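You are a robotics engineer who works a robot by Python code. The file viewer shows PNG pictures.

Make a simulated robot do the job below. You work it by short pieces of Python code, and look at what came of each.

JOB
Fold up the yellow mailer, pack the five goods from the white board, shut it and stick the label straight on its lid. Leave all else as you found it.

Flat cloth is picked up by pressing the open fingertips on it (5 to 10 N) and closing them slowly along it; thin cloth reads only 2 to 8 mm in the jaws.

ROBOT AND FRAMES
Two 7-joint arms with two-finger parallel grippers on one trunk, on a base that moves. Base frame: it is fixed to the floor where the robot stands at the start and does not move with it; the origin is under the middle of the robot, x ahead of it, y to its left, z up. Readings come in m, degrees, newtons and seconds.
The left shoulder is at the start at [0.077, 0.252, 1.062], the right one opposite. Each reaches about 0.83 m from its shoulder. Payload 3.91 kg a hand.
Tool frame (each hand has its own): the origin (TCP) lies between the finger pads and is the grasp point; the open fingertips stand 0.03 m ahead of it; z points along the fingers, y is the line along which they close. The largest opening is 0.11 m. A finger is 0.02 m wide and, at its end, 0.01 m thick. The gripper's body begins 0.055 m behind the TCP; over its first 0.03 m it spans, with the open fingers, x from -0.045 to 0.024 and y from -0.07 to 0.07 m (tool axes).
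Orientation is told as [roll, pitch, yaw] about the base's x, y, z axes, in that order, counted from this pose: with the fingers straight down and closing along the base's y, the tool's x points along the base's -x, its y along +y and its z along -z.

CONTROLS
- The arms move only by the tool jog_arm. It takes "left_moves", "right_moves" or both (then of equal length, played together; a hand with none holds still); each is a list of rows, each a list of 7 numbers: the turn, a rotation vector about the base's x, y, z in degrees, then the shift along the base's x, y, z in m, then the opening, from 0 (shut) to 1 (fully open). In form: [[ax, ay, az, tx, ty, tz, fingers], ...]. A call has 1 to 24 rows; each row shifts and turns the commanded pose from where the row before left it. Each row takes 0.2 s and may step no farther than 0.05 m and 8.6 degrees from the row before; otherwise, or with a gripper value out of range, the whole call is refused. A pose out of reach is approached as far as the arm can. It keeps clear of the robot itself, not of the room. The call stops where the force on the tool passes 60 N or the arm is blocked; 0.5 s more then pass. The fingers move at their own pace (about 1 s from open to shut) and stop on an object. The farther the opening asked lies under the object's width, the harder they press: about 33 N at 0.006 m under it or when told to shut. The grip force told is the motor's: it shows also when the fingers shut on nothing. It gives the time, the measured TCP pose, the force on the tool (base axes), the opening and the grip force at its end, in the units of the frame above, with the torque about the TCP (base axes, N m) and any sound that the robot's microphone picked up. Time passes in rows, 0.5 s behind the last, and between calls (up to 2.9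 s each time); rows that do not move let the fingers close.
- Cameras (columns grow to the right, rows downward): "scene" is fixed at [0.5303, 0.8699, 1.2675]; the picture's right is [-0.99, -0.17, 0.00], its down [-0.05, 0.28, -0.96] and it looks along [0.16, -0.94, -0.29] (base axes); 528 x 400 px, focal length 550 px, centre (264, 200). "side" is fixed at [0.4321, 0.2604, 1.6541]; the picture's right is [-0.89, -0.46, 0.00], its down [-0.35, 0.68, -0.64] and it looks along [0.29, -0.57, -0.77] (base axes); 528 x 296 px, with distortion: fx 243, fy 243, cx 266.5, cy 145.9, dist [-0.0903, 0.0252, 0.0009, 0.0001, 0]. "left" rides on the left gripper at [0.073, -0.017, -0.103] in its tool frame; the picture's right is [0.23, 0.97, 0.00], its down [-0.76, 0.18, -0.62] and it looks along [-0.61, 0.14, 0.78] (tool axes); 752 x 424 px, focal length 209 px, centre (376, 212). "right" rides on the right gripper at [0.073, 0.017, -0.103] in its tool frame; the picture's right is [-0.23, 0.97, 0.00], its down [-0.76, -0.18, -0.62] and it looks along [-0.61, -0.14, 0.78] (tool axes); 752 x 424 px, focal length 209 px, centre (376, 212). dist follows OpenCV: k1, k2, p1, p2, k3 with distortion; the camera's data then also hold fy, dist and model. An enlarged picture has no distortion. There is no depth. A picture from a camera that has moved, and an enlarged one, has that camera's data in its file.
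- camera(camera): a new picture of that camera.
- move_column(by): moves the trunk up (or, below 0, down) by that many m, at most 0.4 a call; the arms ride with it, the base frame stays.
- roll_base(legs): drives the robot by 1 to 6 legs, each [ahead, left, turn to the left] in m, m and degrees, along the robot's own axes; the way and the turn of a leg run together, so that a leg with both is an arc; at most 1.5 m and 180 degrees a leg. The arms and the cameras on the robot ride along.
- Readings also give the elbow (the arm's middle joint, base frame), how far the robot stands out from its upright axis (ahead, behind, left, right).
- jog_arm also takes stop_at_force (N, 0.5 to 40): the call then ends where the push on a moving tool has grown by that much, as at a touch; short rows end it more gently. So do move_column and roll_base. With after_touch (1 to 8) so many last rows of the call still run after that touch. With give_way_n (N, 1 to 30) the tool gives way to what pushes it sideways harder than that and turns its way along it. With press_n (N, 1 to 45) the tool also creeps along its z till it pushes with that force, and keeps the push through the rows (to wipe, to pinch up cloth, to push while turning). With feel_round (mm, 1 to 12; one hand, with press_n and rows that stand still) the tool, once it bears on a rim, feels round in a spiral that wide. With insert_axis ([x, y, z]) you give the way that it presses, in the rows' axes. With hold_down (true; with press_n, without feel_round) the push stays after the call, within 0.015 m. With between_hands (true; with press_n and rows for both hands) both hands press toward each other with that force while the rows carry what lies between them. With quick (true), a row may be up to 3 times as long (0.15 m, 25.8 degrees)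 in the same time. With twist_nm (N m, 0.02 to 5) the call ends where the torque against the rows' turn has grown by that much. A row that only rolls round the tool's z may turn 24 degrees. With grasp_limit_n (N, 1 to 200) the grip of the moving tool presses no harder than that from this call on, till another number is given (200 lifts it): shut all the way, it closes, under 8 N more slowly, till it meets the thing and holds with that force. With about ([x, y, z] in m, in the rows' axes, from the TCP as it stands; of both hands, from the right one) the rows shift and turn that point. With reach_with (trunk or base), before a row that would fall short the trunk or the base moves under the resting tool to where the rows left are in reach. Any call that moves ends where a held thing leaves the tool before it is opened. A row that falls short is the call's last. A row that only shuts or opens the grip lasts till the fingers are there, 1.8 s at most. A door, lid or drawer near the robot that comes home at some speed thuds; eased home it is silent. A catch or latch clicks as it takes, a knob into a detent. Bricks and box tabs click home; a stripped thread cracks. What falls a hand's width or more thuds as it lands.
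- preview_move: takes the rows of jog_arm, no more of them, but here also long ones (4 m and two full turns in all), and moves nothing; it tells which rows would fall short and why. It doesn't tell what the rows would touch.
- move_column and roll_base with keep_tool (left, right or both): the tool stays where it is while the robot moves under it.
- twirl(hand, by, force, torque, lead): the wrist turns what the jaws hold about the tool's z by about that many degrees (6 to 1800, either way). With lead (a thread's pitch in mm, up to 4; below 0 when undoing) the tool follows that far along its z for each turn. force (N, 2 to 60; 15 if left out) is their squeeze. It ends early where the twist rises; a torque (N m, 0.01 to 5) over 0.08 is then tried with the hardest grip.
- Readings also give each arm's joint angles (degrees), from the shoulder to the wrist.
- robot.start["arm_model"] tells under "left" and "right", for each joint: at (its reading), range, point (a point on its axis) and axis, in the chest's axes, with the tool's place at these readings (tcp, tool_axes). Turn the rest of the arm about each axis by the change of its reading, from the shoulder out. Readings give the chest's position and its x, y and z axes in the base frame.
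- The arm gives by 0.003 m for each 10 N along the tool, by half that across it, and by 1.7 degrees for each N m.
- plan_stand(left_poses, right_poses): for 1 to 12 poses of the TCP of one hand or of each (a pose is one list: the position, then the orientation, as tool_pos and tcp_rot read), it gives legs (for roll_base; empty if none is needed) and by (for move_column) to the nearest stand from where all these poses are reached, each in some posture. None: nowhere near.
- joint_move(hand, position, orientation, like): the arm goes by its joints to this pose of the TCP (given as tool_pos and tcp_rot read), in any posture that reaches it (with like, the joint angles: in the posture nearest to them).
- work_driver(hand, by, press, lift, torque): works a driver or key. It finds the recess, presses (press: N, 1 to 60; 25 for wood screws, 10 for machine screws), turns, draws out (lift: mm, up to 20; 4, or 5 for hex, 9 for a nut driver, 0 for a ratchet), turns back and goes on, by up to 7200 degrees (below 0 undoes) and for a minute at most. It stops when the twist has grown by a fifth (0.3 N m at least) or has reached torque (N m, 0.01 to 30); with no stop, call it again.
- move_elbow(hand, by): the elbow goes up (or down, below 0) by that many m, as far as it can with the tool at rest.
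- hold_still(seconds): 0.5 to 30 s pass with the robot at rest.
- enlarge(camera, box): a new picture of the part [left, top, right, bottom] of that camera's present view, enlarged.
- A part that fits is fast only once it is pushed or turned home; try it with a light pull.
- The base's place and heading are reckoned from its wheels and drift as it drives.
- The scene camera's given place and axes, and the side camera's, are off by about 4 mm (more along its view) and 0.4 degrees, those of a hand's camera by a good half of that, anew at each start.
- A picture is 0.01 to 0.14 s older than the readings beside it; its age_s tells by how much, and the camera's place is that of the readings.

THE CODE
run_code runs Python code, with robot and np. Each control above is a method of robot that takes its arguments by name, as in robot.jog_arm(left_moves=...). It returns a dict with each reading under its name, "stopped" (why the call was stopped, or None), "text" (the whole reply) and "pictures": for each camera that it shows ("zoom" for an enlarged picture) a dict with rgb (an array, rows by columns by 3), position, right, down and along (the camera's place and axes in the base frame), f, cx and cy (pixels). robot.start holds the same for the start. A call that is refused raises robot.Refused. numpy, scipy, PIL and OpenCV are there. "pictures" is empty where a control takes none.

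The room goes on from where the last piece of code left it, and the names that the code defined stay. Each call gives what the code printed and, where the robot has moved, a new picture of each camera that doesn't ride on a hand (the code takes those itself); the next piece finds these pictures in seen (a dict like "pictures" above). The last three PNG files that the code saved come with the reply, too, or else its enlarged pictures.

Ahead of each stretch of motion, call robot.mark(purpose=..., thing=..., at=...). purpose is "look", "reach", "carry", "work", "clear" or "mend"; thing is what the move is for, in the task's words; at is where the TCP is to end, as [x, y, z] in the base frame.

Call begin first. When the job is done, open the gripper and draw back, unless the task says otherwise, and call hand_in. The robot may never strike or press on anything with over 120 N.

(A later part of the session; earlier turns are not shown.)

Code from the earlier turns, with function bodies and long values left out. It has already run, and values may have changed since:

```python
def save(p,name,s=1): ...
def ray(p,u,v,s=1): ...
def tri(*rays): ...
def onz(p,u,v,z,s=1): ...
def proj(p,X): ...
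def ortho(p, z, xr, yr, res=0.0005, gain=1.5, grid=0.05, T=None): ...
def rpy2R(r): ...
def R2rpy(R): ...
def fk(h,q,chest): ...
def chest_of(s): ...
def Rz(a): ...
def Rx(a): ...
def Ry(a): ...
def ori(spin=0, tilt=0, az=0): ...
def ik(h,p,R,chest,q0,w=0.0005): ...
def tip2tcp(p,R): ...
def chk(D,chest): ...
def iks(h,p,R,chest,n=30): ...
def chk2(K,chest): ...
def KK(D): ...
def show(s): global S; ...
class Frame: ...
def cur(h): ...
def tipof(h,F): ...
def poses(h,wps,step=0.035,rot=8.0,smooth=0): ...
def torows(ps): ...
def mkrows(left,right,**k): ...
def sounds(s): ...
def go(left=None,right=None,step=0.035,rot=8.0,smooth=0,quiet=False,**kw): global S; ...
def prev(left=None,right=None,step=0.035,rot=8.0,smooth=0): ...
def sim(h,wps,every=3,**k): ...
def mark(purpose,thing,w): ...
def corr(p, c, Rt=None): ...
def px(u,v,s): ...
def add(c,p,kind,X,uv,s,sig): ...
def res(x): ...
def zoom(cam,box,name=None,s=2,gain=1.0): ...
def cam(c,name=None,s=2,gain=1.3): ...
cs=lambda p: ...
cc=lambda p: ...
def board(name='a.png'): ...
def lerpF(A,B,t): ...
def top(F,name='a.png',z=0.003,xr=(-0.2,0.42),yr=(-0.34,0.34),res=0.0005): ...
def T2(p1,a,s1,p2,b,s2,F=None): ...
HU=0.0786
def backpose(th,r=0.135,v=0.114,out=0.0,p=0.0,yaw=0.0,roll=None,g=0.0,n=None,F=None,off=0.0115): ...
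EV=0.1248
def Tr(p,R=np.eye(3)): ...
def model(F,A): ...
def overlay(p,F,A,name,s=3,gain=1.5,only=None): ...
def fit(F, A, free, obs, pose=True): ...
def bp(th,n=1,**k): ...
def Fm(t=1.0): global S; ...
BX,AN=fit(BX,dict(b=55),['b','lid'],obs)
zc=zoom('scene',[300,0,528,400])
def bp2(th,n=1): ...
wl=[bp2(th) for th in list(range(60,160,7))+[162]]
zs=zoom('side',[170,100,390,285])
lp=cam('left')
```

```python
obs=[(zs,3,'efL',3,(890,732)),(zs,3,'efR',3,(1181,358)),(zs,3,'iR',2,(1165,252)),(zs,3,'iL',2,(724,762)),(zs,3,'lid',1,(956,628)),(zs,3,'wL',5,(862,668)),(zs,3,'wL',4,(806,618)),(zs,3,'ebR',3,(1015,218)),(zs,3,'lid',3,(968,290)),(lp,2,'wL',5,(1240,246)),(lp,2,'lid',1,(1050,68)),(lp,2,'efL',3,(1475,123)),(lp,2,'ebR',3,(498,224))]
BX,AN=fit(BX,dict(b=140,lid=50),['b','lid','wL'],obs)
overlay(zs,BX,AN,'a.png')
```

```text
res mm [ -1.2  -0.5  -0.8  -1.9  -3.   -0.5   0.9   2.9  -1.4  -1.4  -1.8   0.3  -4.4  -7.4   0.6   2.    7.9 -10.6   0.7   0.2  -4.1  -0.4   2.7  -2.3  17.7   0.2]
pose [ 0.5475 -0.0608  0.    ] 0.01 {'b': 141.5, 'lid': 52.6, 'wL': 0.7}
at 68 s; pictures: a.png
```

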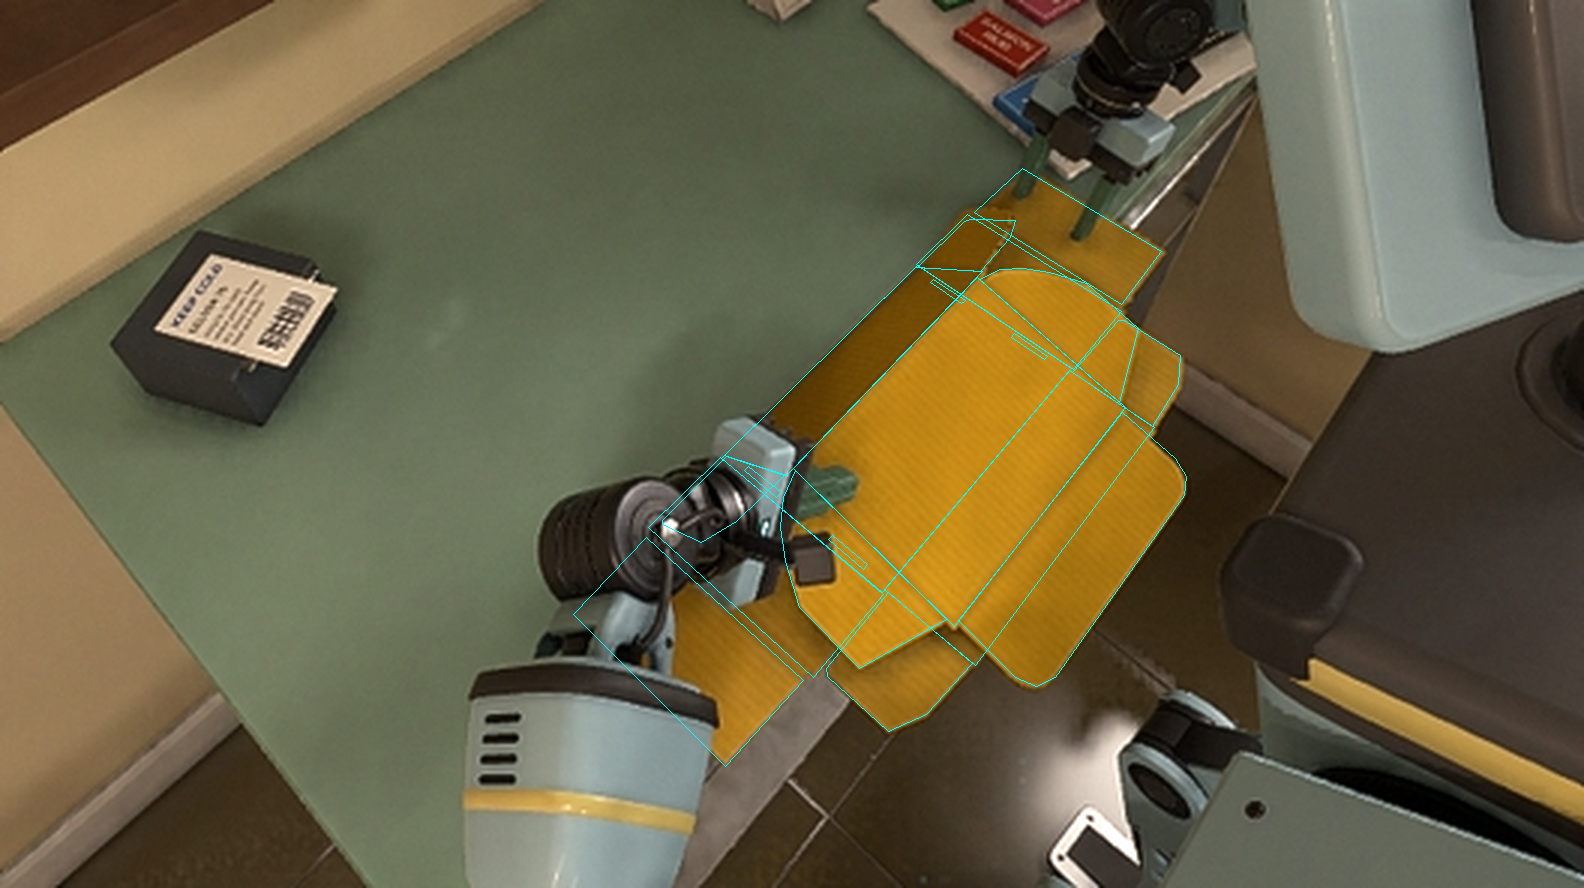

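```python
wl=[bp2(th) for th in (155,145,135,124,113,102,92,83,75,68)]
mark('clear','back wall of the yellow mailer',wl[-1])
go(left=wl); print(tipof('left',BX),tipof('right',BX))
zs=zoom('side',[170,70,370,265],'a.png',3,1.5); lp=cam('left','b.png'); zc=zoom('scene',[200,80,450,320],'c.png',2.5,1.5)
```

```text
>> ["left joints allow a turn about the tool's z of: [40.0, -360.0]"]
t 70.4 stopped: None
l pos [0.6884, -0.1127, 0.9851] rot [-90.3, 32.9, -18.6] F [-0.9, -1.0, -0.3] M [0.02, 0.0, -0.02] w 0.0001 g 25.6 q [  72.   33.  -46.   73.  -39.   69. -142.] el [0.49 0.24 0.98]
r pos [0.4638, -0.462, 0.8937] rot [-0.1, -13.9, 68.7] F [-3.4, 1.2, 21.2] M [0.08, 0.23, 0.16] w 0.055 g 0.6 q [ 113.   64. -103.  116.   91.  -66.  -34.] el [ 0.19 -0.66  1.15]
[0.1445 0.1061 0.1257] [ 0.0236 -0.2533  0.0051]
at 70 s; pictures: scene, side, a.png, b.png, c.png
```

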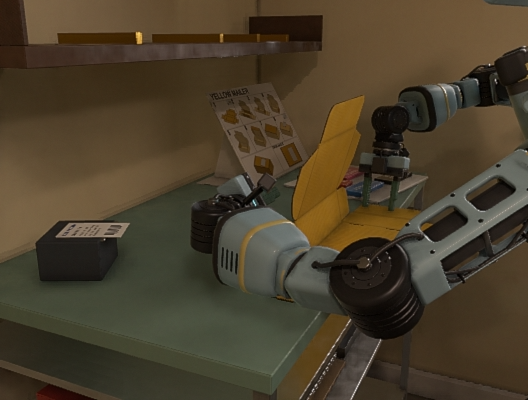

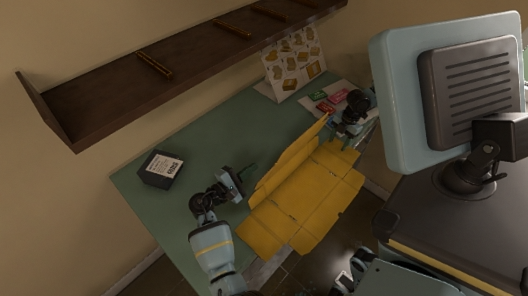

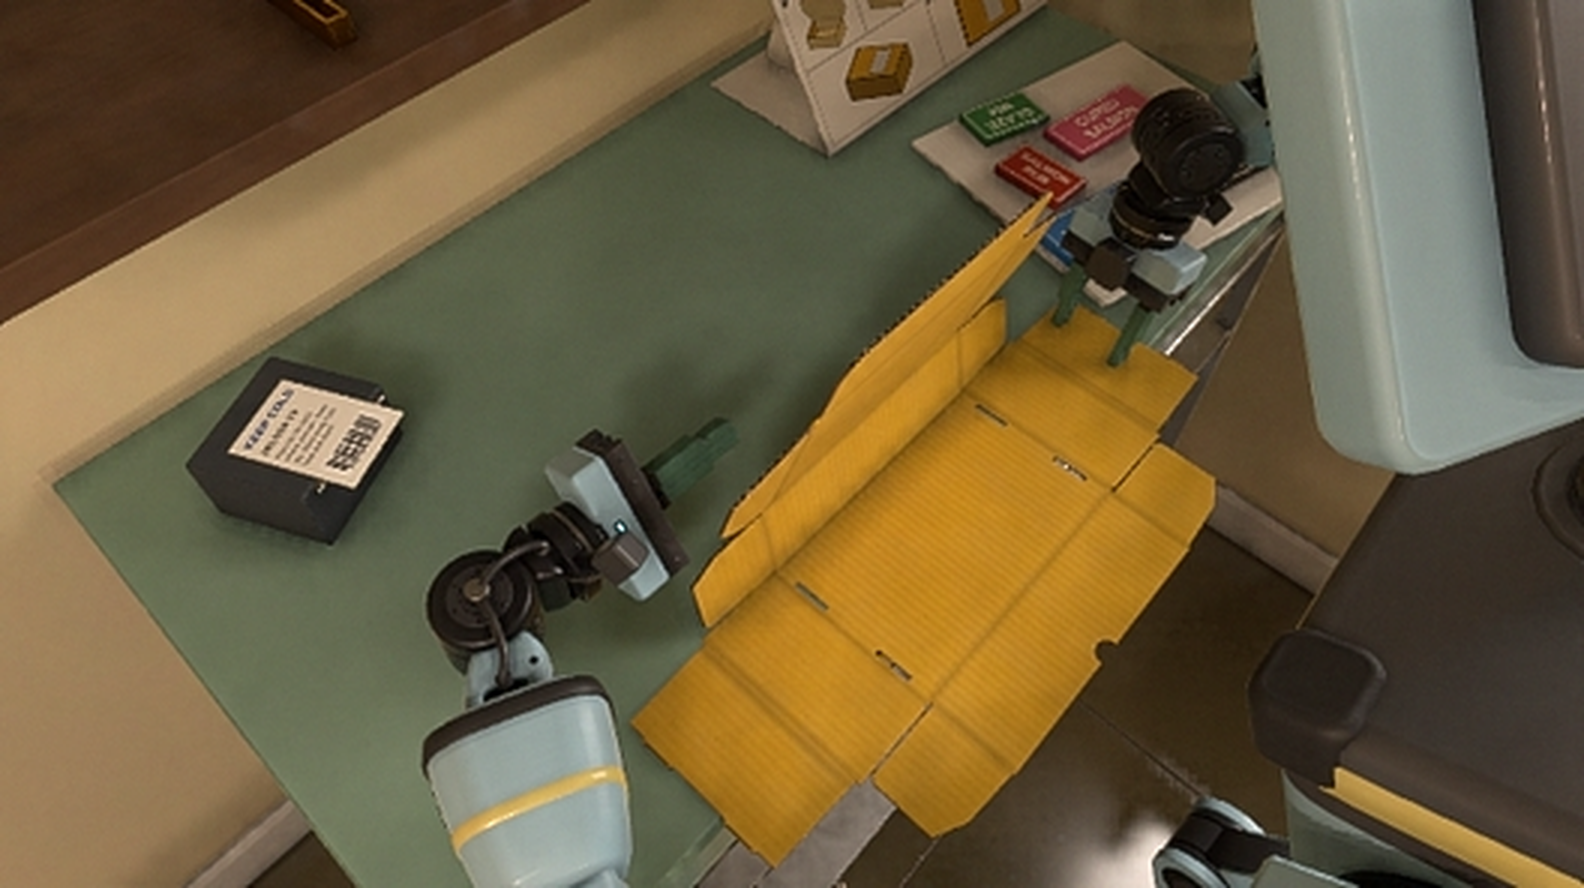

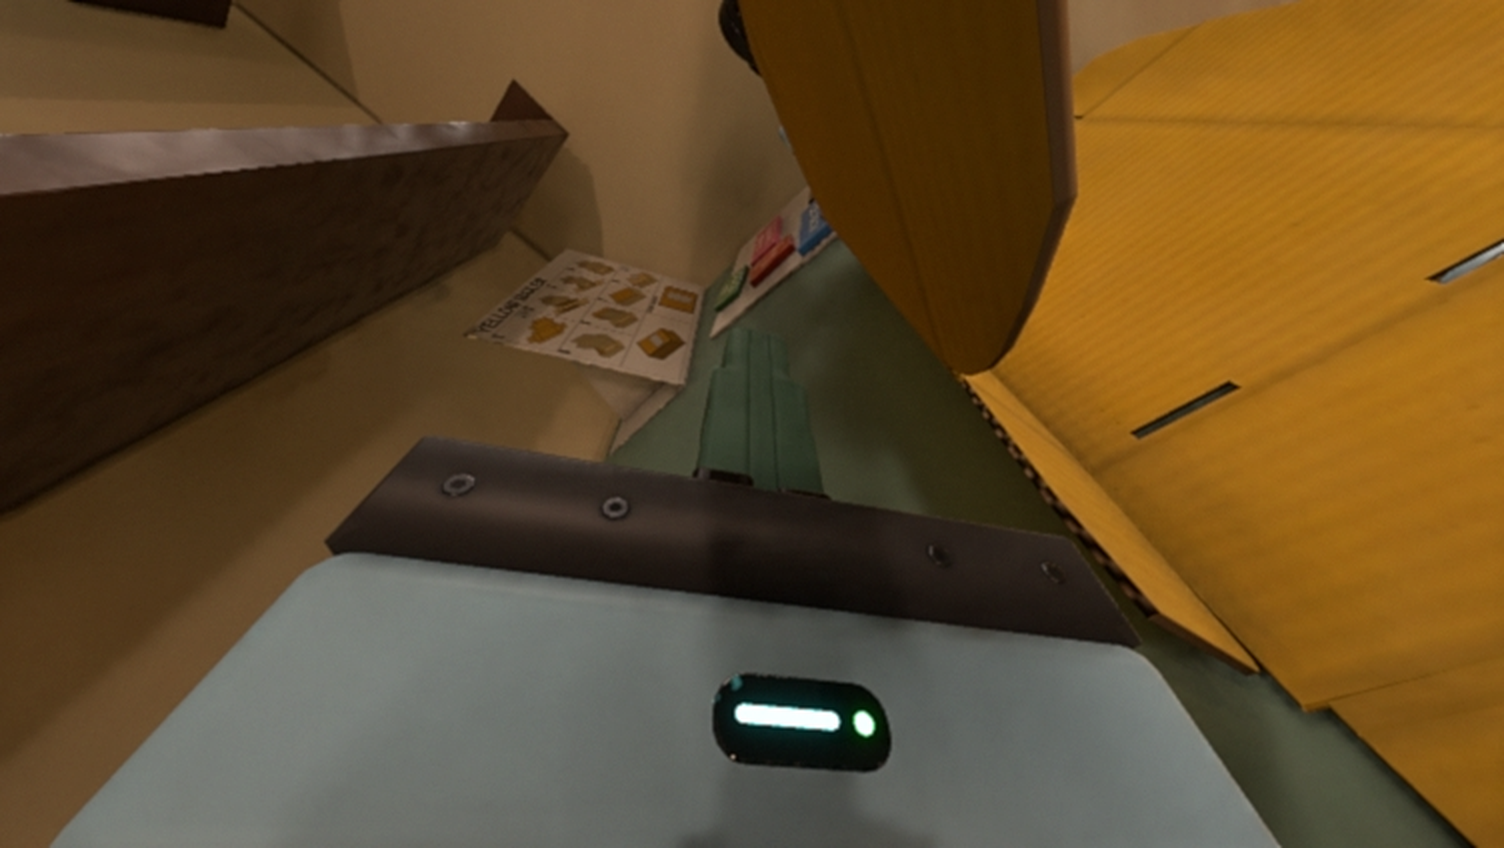

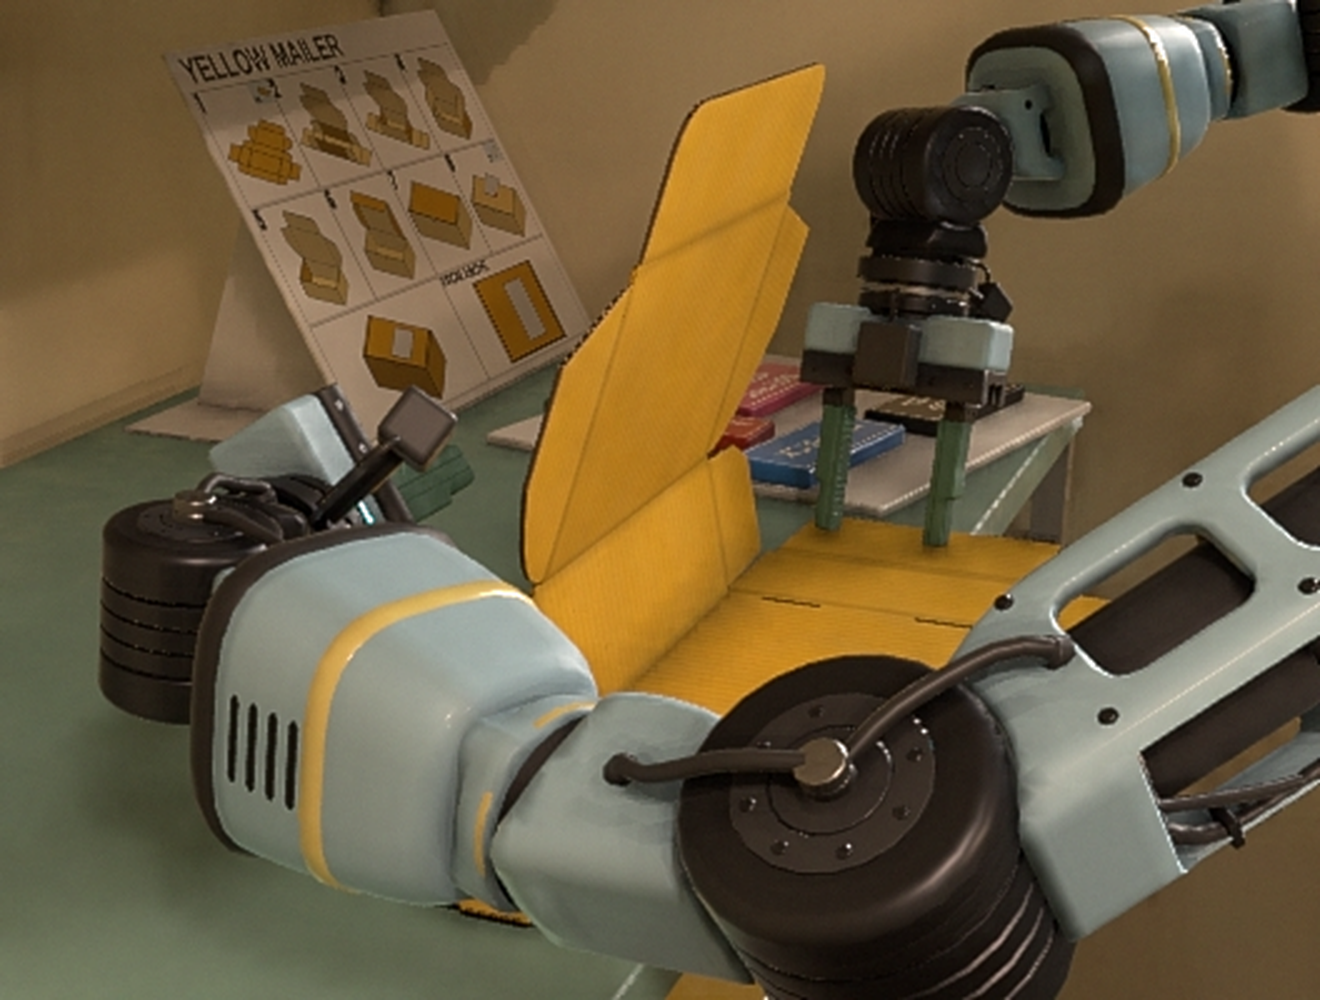

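```python
obs=[(zs,3,'efL',3,(934,837)),(zs,3,'efR',3,(1214,479)),(zs,3,'iR',2,(1197,374)),(zs,3,'iL',1,(632,723)),(zs,3,'iL',2,(776,868)),(zs,3,'sfL',1,(912,677)),(zs,3,'sbL',0,(829,607)),(zs,3,'ebL',3,(694,588)),(zs,3,'ebR',4,(1002,299)),
(zc,2.5,'lid',1,(637,269)),(zc,2.5,'lid',2,(792,192)),(zc,2.5,'wL',5,(559,370)),(zc,2.5,'wR',5,(809,229)),(zc,2.5,'lid',0,(541,581)),(zc,2.5,'lid',3,(709,456)),(zc,2.5,'flap',4,(820,64)),(lp,2,'wL',4,(1066,195)),(lp,2,'ebL',3,(1152,613))]
BX,AN=fit(BX,dict(b=80,lid=28),['b','lid','wL','flap','ebL'],obs)
overlay(zs,BX,AN,'a.png'); overlay(zc,BX,AN,'b.png',2.5)
```

```text
res mm [-1.5 -1.   0.4 -1.1  0.6  3.7 -0.9 -0.7 -0.3 -0.1  0.8 -0.8  1.4  0.  -0.6 -0.3 -7.4  5.2  0.6  0.3 -0.7  0.5  0.  -1.1  0.2 -0.7  2.4  1.6 -1.3  2.2  0.3
 -1.  -1.2 -2.7 -0.8 -3.3]
pose [ 0.5468 -0.0624  0.    ] -0.35 {'b': 81.0, 'lid': 24.2, 'wL': -0.7, 'flap': 0.2, 'ebL': -4.6}
at 70 s; pictures: a.png, b.png
```

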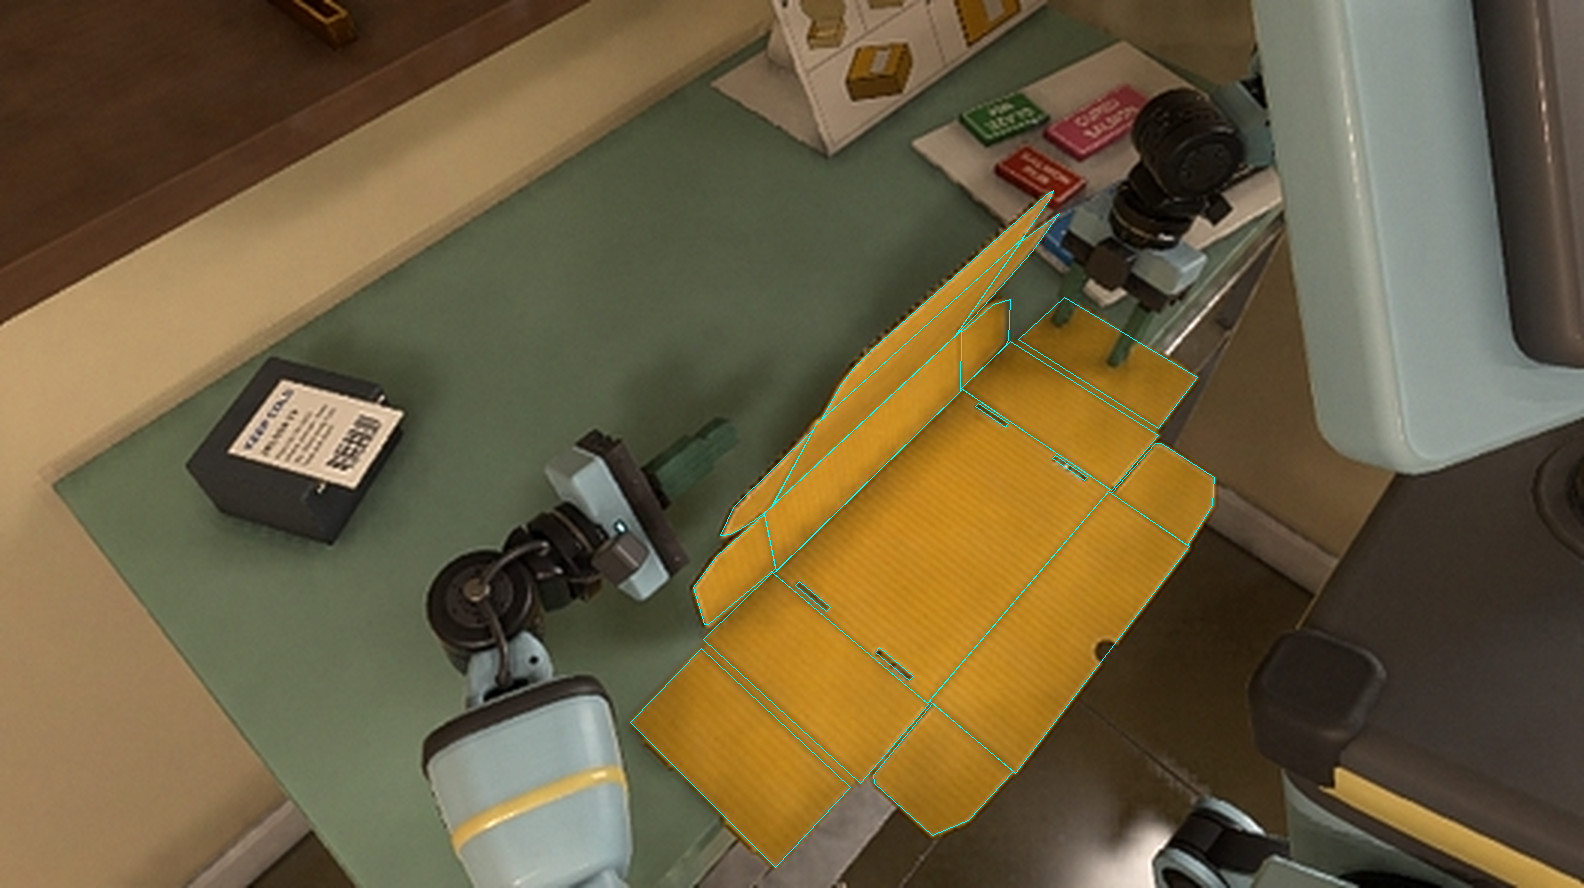

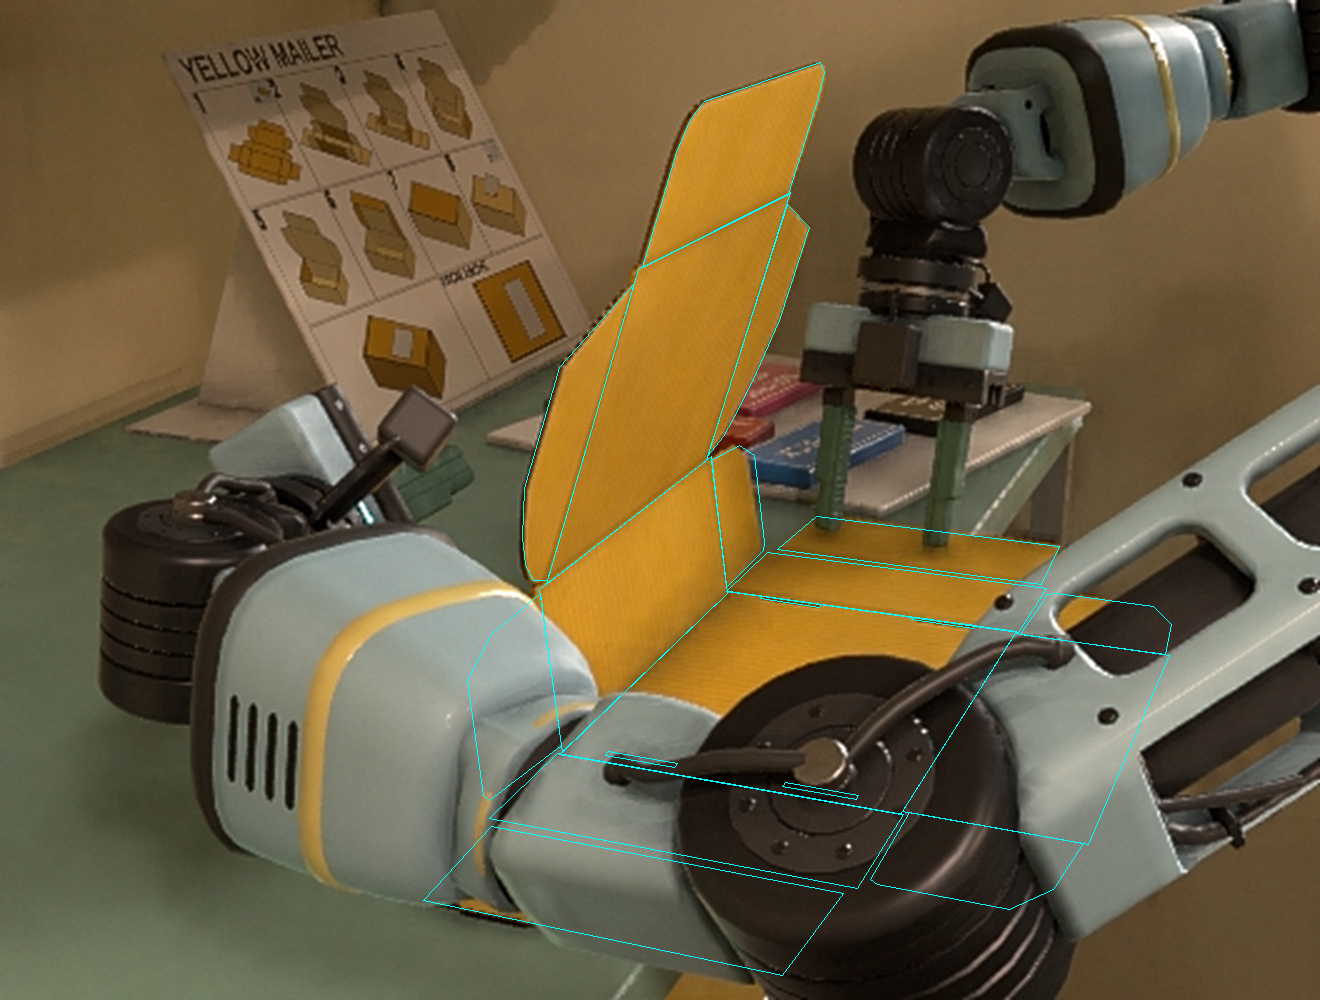

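```python
def earpose(sv,su,e,wall,d=0.055,z=0.03,pitch=18,yaw=0,n=1,F=None,extra=0.0):
    # sv: +1 left, -1 right; su: +1 back, -1 front; closed fingers point inward from that side
    t=np.radians(e); k=1/np.tan(np.radians(wall))
    u=su*(HU+k*(z+0.008)-(d*np.sin(t))/np.sin(np.radians(wall))+(0.0115+extra)*np.clip((90-e)/20,-1,1))
    v=sv*(EV+d*np.cos(t)+0.003+0.0015*np.sin(t))
    R=Rz(yaw)@ori(90*sv,90-pitch,-90*sv)
    return (F or BX).pose((u,v,z),R,0,n)
wa=[BX.pose((0.140,0.155,0.095),Rx(8)@Ry(-35)@ori(90,90,-90),0,3),earpose(1,1,0,81,extra=0.012,n=5)]
wb=[earpose(1,1,e,w) for e,w in [(0,81),(15,83),(30,86),(45,86),(60,85),(75,83),(90,81),(102,79),(114,77),(126,75),(136,73),(145,72),(150,72)]]
prev(left=wa+wb)
mark('work','left back ear of the yellow mailer',wb[-1])
go(left=wa+wb); print(tipof('left',BX),tipof('right',BX))
zs=zoom('side',[190,120,350,265],'a.png',3,1.5); lp=cam('left','b.png')
```

```text
rows 21 every row is in reach
  >> ["left joints allow a turn about the tool's z of: [100.0, -320.0]"]
t 74.8 stopped: None
l pos [0.5887, -0.11, 0.9009] rot [0.5, 72.8, 75.3] F [1.6, 6.7, 2.7] M [-0.56, 0.1, 0.12] w 0.0001 g 25.9 q [ 71.  48. -67.  99. -48.  44. -80.] el [0.47 0.32 1.  ]
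r pos [0.4635, -0.4627, 0.8942] rot [0.0, -13.8, 68.1] F [-2.9, -0.1, 20.5] M [-0.01, 0.25, -0.13] w 0.055 g 0.6 q [ 113.   64. -103.  116.   91.  -65.  -33.] el [ 0.19 -0.66  1.15]
[0.0495 0.0854 0.0325] [ 0.0258 -0.2523  0.0056]
at 75 s; pictures: scene, side, a.png, b.png
```

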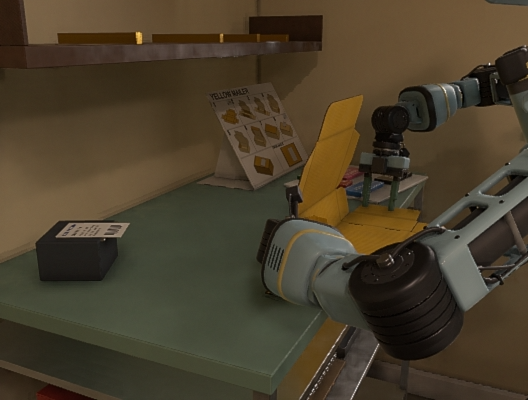

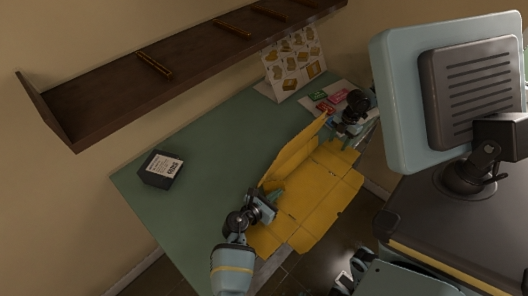

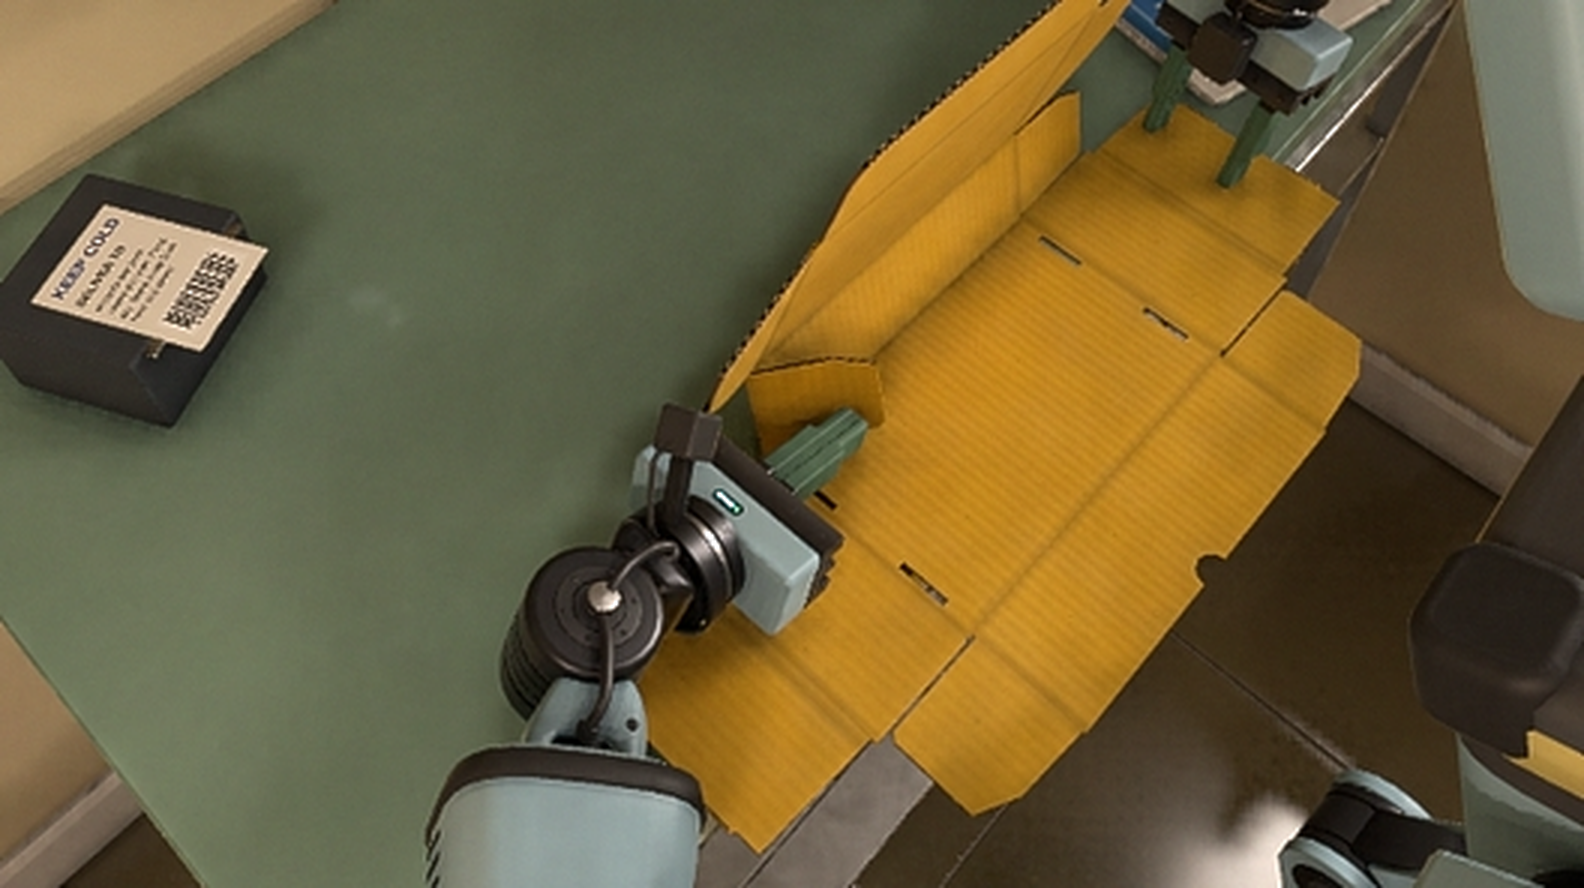

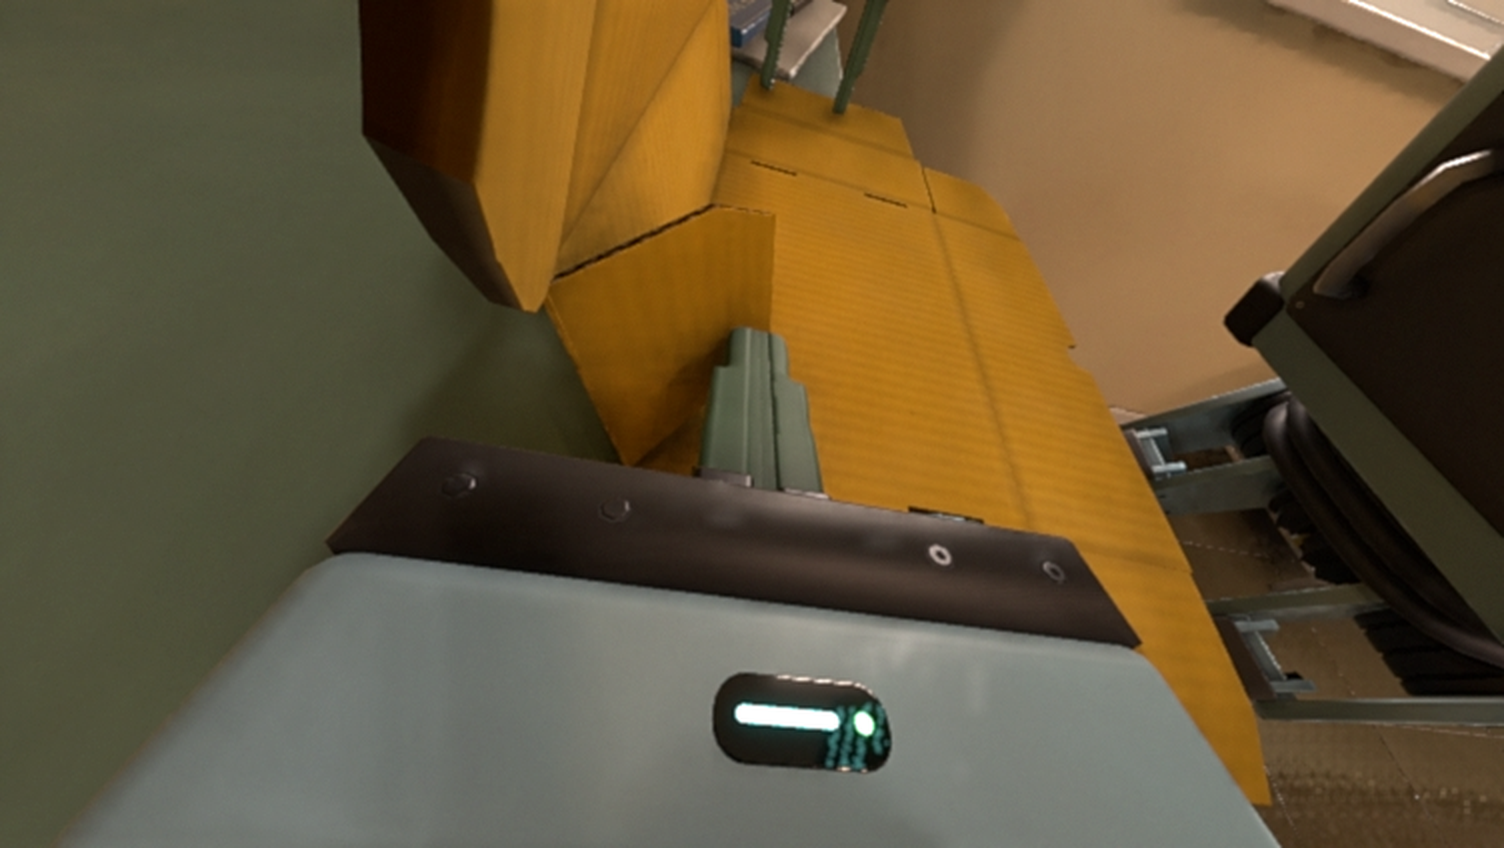

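```python
obs=[(zs,3,'efL',3,(974,815)),(zs,3,'efR',3,(1360,339)),(zs,3,'iR',2,(1339,201)),(zs,3,'iL',2,(759,852)),(zs,3,'sfL',1,(948,600)),(zs,3,'sbL',0,(836,506)),(zs,3,'ebL',3,(876,364)),(zs,3,'ebL',4,(835,357)),(zs,3,'ebL',5,(751,376)),(zs,3,'ebR',4,(1062,94)),(lp,2,'ebL',3,(773,213)),(lp,2,'ebL',4,(713,206)),(lp,2,'ebL',5,(552,281))]
B_,A_=fit(BX,dict(AN,ebL=135),['b','ebL'],obs)
wl=[earpose(1,1,e,w) for e,w in [(138,75),(120,78),(100,81),(85,81),(70,81)]]+[BX.pose((0.015,0.185,0.045),ori(90,72,-90),0,2)]
mark('clear','left back ear of the yellow mailer',wl[-1])
go(left=wl); print(tipof('left',BX),tipof('right',BX))
zs=zoom('side',[190,120,350,265],'a.png',3,1.5); lp=cam('left','b.png')
```

```text
res mm [-1.5 -1.4  0.4 -1.7  0.8  0.4  0.6  0.5  0.6 -1.1  2.2 -1.   0.9 -1.  -1.6  1.5 -1.6  0.4 -0.2  3.1 -0.4  0.3  0.5  0.2 -0.2  0.9]
pose [ 0.5505 -0.0635  0.    ] -1.06 {'b': 78.8, 'ebL': 145.8}
  >> ["left joints allow a turn about the tool's z of: [100.0, -300.0]"]
t 77.3 stopped: None
l pos [0.5829, -0.0081, 0.9113] rot [0.8, 71.3, 74.4] F [-0.6, 0.8, -0.2] M [0.0, 0.03, 0.01] w 0.0001 g 25.3 q [ 65.  62. -60. 104. -40.  53. -88.] el [0.43 0.38 1.04]
r pos [0.4635, -0.4628, 0.8942] rot [0.0, -13.9, 68.1] F [-3.6, -0.3, 22.1] M [0.02, 0.24, -0.16] w 0.055 g 0.4 q [ 113.   64. -103.  116.   91.  -65.  -33.] el [ 0.19 -0.66  1.15]
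[0.0155 0.1821 0.0422] [ 0.0259 -0.2523  0.0056]
at 77 s; pictures: scene, side, a.png, b.png
```

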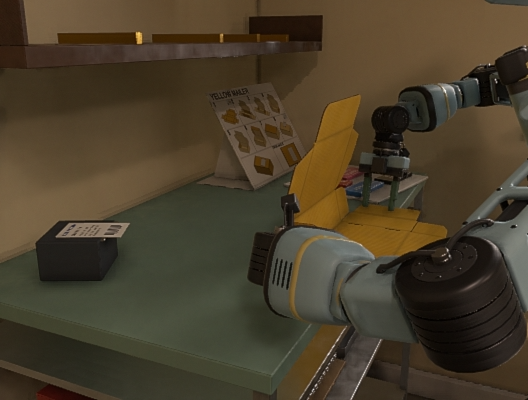

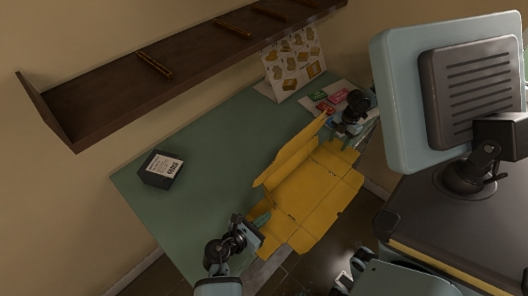

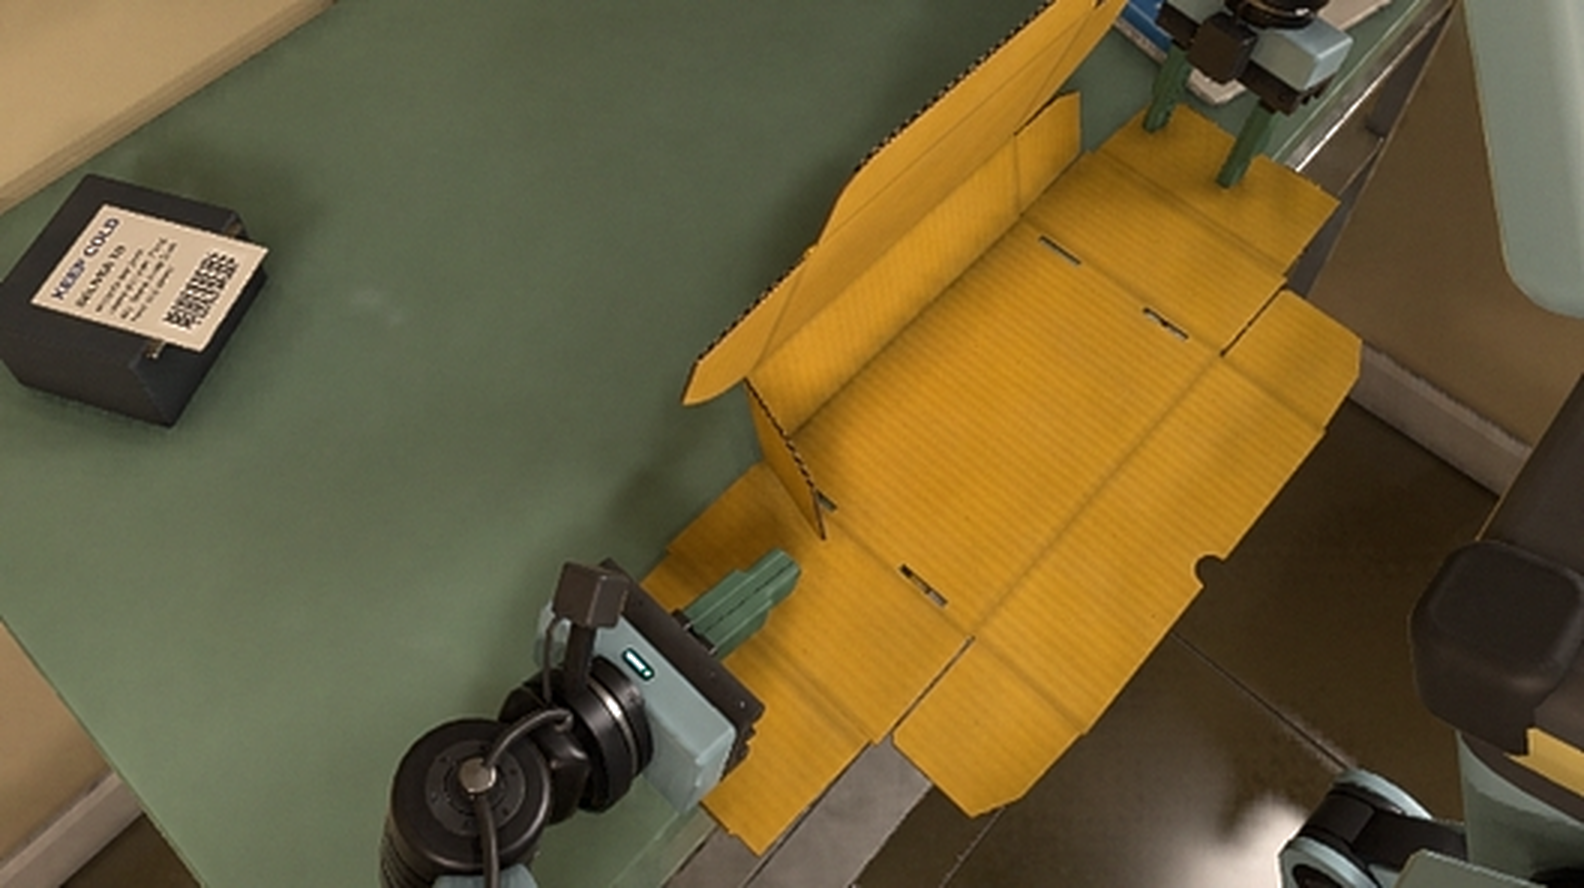

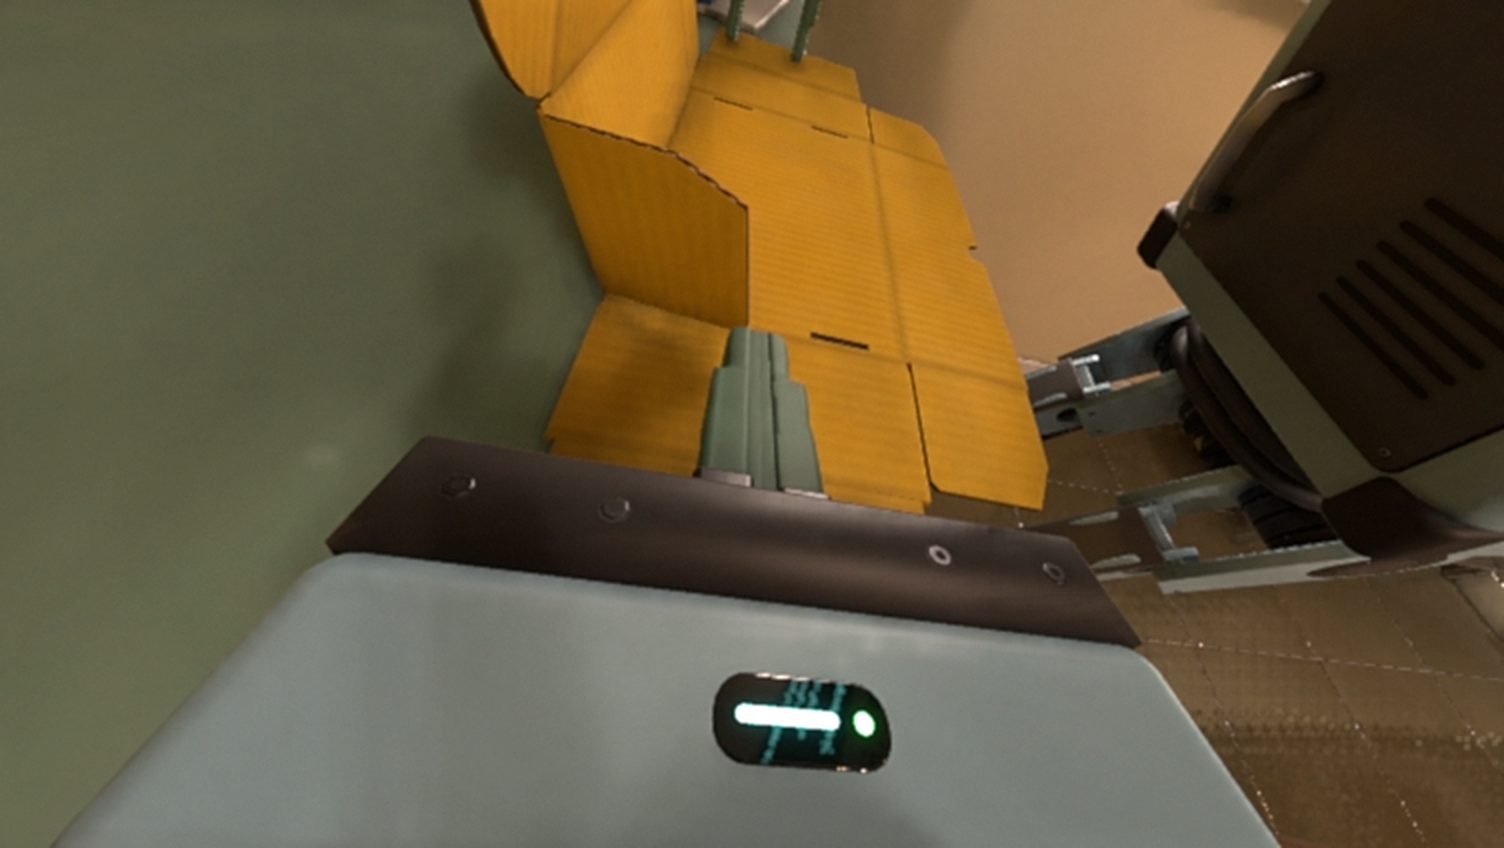

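```python
obs=[(zs,3,'efL',3,(974,815)),(zs,3,'efR',3,(1360,339)),(zs,3,'iR',2,(1339,201)),(zs,3,'iL',2,(756,854)),(zs,3,'sfL',1,(948,600)),(zs,3,'sbL',0,(836,506)),(zs,3,'ebL',4,(790,437)),(zs,3,'ebL',5,(746,380)),(zs,3,'ebR',4,(1062,94)),(lp,2,'ebL',3,(746,207)),(lp,2,'ebL',4,(675,153)),(lp,2,'ebL',5,(541,114)),(zs,3,'wL',4,(684,402)),(zs,3,'wL',5,(697,361)),(zs,3,'lid',1,(812,247))]
BX,AN=fit(B_,dict(AN,ebL=80),['b','ebL','lid','wL'],obs)
def frontpose(th,r=0.060,v=0.105,out=25,lean=0,roll=None,n=1,F=None,extra=0.0):
    t=np.radians(th); er=np.array([-np.cos(t),0,np.sin(t)]); en=np.array([np.sin(t),0,np.cos(t)])
    ro=th if roll is None else roll; dr=np.radians(th-ro)
    off=0.0015+0.01*np.cos(np.radians(out))*(abs(np.cos(dr))+abs(np.sin(dr)))+extra
    tip=np.array([-HU,v,0.0015])+r*er-off*en
    R=Ry(th)@Rz(lean)@Rx(-out)@Ry(ro-th)@ori(90,90,-90)
    return (F or BX).pose(tip,R,0,n)
Rf=ori(90,90,-90)
wa=[BX.pose((-0.07,0.215,0.045),ori(90,78,-90),0),BX.pose((-0.135,0.222,0.0),Rx(-5)@Rf,0),BX.pose((-0.14,0.19,-0.025),Rx(-20)@Rf,0),frontpose(0,extra=0.008,n=3)]
wb=[frontpose(th,out=np.interp(th,[0,90,140],[25,27,38]),roll=np.interp(th,[0,90,140],[0,75,105])) for th in list(range(0,136,8))+[141]]
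sim('left',wa+wb,every=3); prev(left=wa+wb)
Rh=ori(0,20,0)
wr=[BX.pose((0.025,-0.245,0.04),ori(85,12,85),0.5,2),BX.pose((0.0,-0.15,0.05),ori(45,14,25),0.7),BX.pose((0.02,-0.02,0.028),Rh,0.9)]
sim('right',wr)
```

```text
res mm [-2.1 -0.7 -0.2 -1.3  0.2  0.8  1.6  0.1  0.  -0.5  1.6 -0.5 -0.3  1.3  0.5 -1.5 -1.   3.5  0.4 -0.4 -0.5 -1.   0.9 -1.5 -0.5 -0.1  0.2  0.4 -1.5  1.3]
pose [ 0.5506 -0.0626  0.    ] -1.04 {'b': 78.6, 'ebL': 73.1, 'lid': 25.3, 'wL': -0.4}
0 [ 65.  62. -60. 103. -40.  53. -88.] e 0.000 0.0 el [0.31 0.49 0.18] wr [0.57 0.33 0.11]
3 [  50.   75.  -56.  113.  -25.   52. -106.] e 0.000 0.0 el [0.25 0.52 0.21] wr [0.49 0.37 0.09]
6 [  33.   71.  -56.  105.   -9.   64. -133.] e 0.000 0.0 el [0.22 0.51 0.17] wr [ 0.42  0.38 -0.02]
9 [  32.   53.  -58.   94.   -7.   72. -139.] e 0.000 0.0 el [0.23 0.46 0.09] wr [ 0.42  0.31 -0.1 ]
12 [  32.   47.  -59.   97.   -8.   66. -139.] e 0.000 0.0 el [0.23 0.43 0.06] wr [ 0.42  0.24 -0.1 ]
15 [  28.   53.  -59.  109.    2.   54. -129.] e 0.000 0.0 el [0.21 0.45 0.08] wr [ 0.38  0.24 -0.07]
18 [  26.   59.  -58.  120.   13.   40. -120.] e 0.000 0.0 el [0.2  0.48 0.11] wr [ 0.36  0.24 -0.03]
21 [  26.   64.  -56.  130.   26.   24. -111.] e 0.000 0.0 el [0.21 0.49 0.13] wr [0.35 0.24 0.02]
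24 [  28.   65.  -51.  136.   38.    6. -100.] e 0.000 0.0 el [0.21 0.5  0.14] wr [0.37 0.24 0.07]
27 [ 31.  62. -43. 140.  45. -18. -90.] e 0.000 0.0 el [0.23 0.49 0.13] wr [0.39 0.23 0.12]
30 [ 44.  59. -45. 138.  58. -36. -86.] e 0.000 0.0 el [0.27 0.48 0.13] wr [0.43 0.22 0.15]
rows 30 every row is in reach
0 [ 113.   64. -103.  115.   91.  -65.  -34.] e 0.000 0.0 el [ 0.36 -0.59  0.29] wr [ 0.57 -0.37  0.22]
3 [ 117.   62. -101.  120.   90.  -70.  -20.] e 0.000 0.0 el [ 0.37 -0.58  0.3 ] wr [ 0.55 -0.34  0.26]
6 [ 117.   56. -101.  128.   79.  -71.   17.] e 0.000 0.0 el [ 0.4  -0.56  0.31] wr [ 0.52 -0.28  0.26]
9 [ 115.   45. -100.  130.   70.  -77.   52.] e 0.000 0.0 el [ 0.45 -0.51  0.3 ] wr [ 0.5  -0.21  0.26]
12 [111.  30. -98. 124.  64. -83.  83.] e 0.000 0.0 el [ 0.49 -0.44  0.28] wr [ 0.49 -0.13  0.24]
14 [109.  21. -97. 118.  62. -88. 100.] e 0.000 0.0 el [ 0.51 -0.39  0.27] wr [ 0.49 -0.08  0.23]
at 77 s; pictures: scene, side
```

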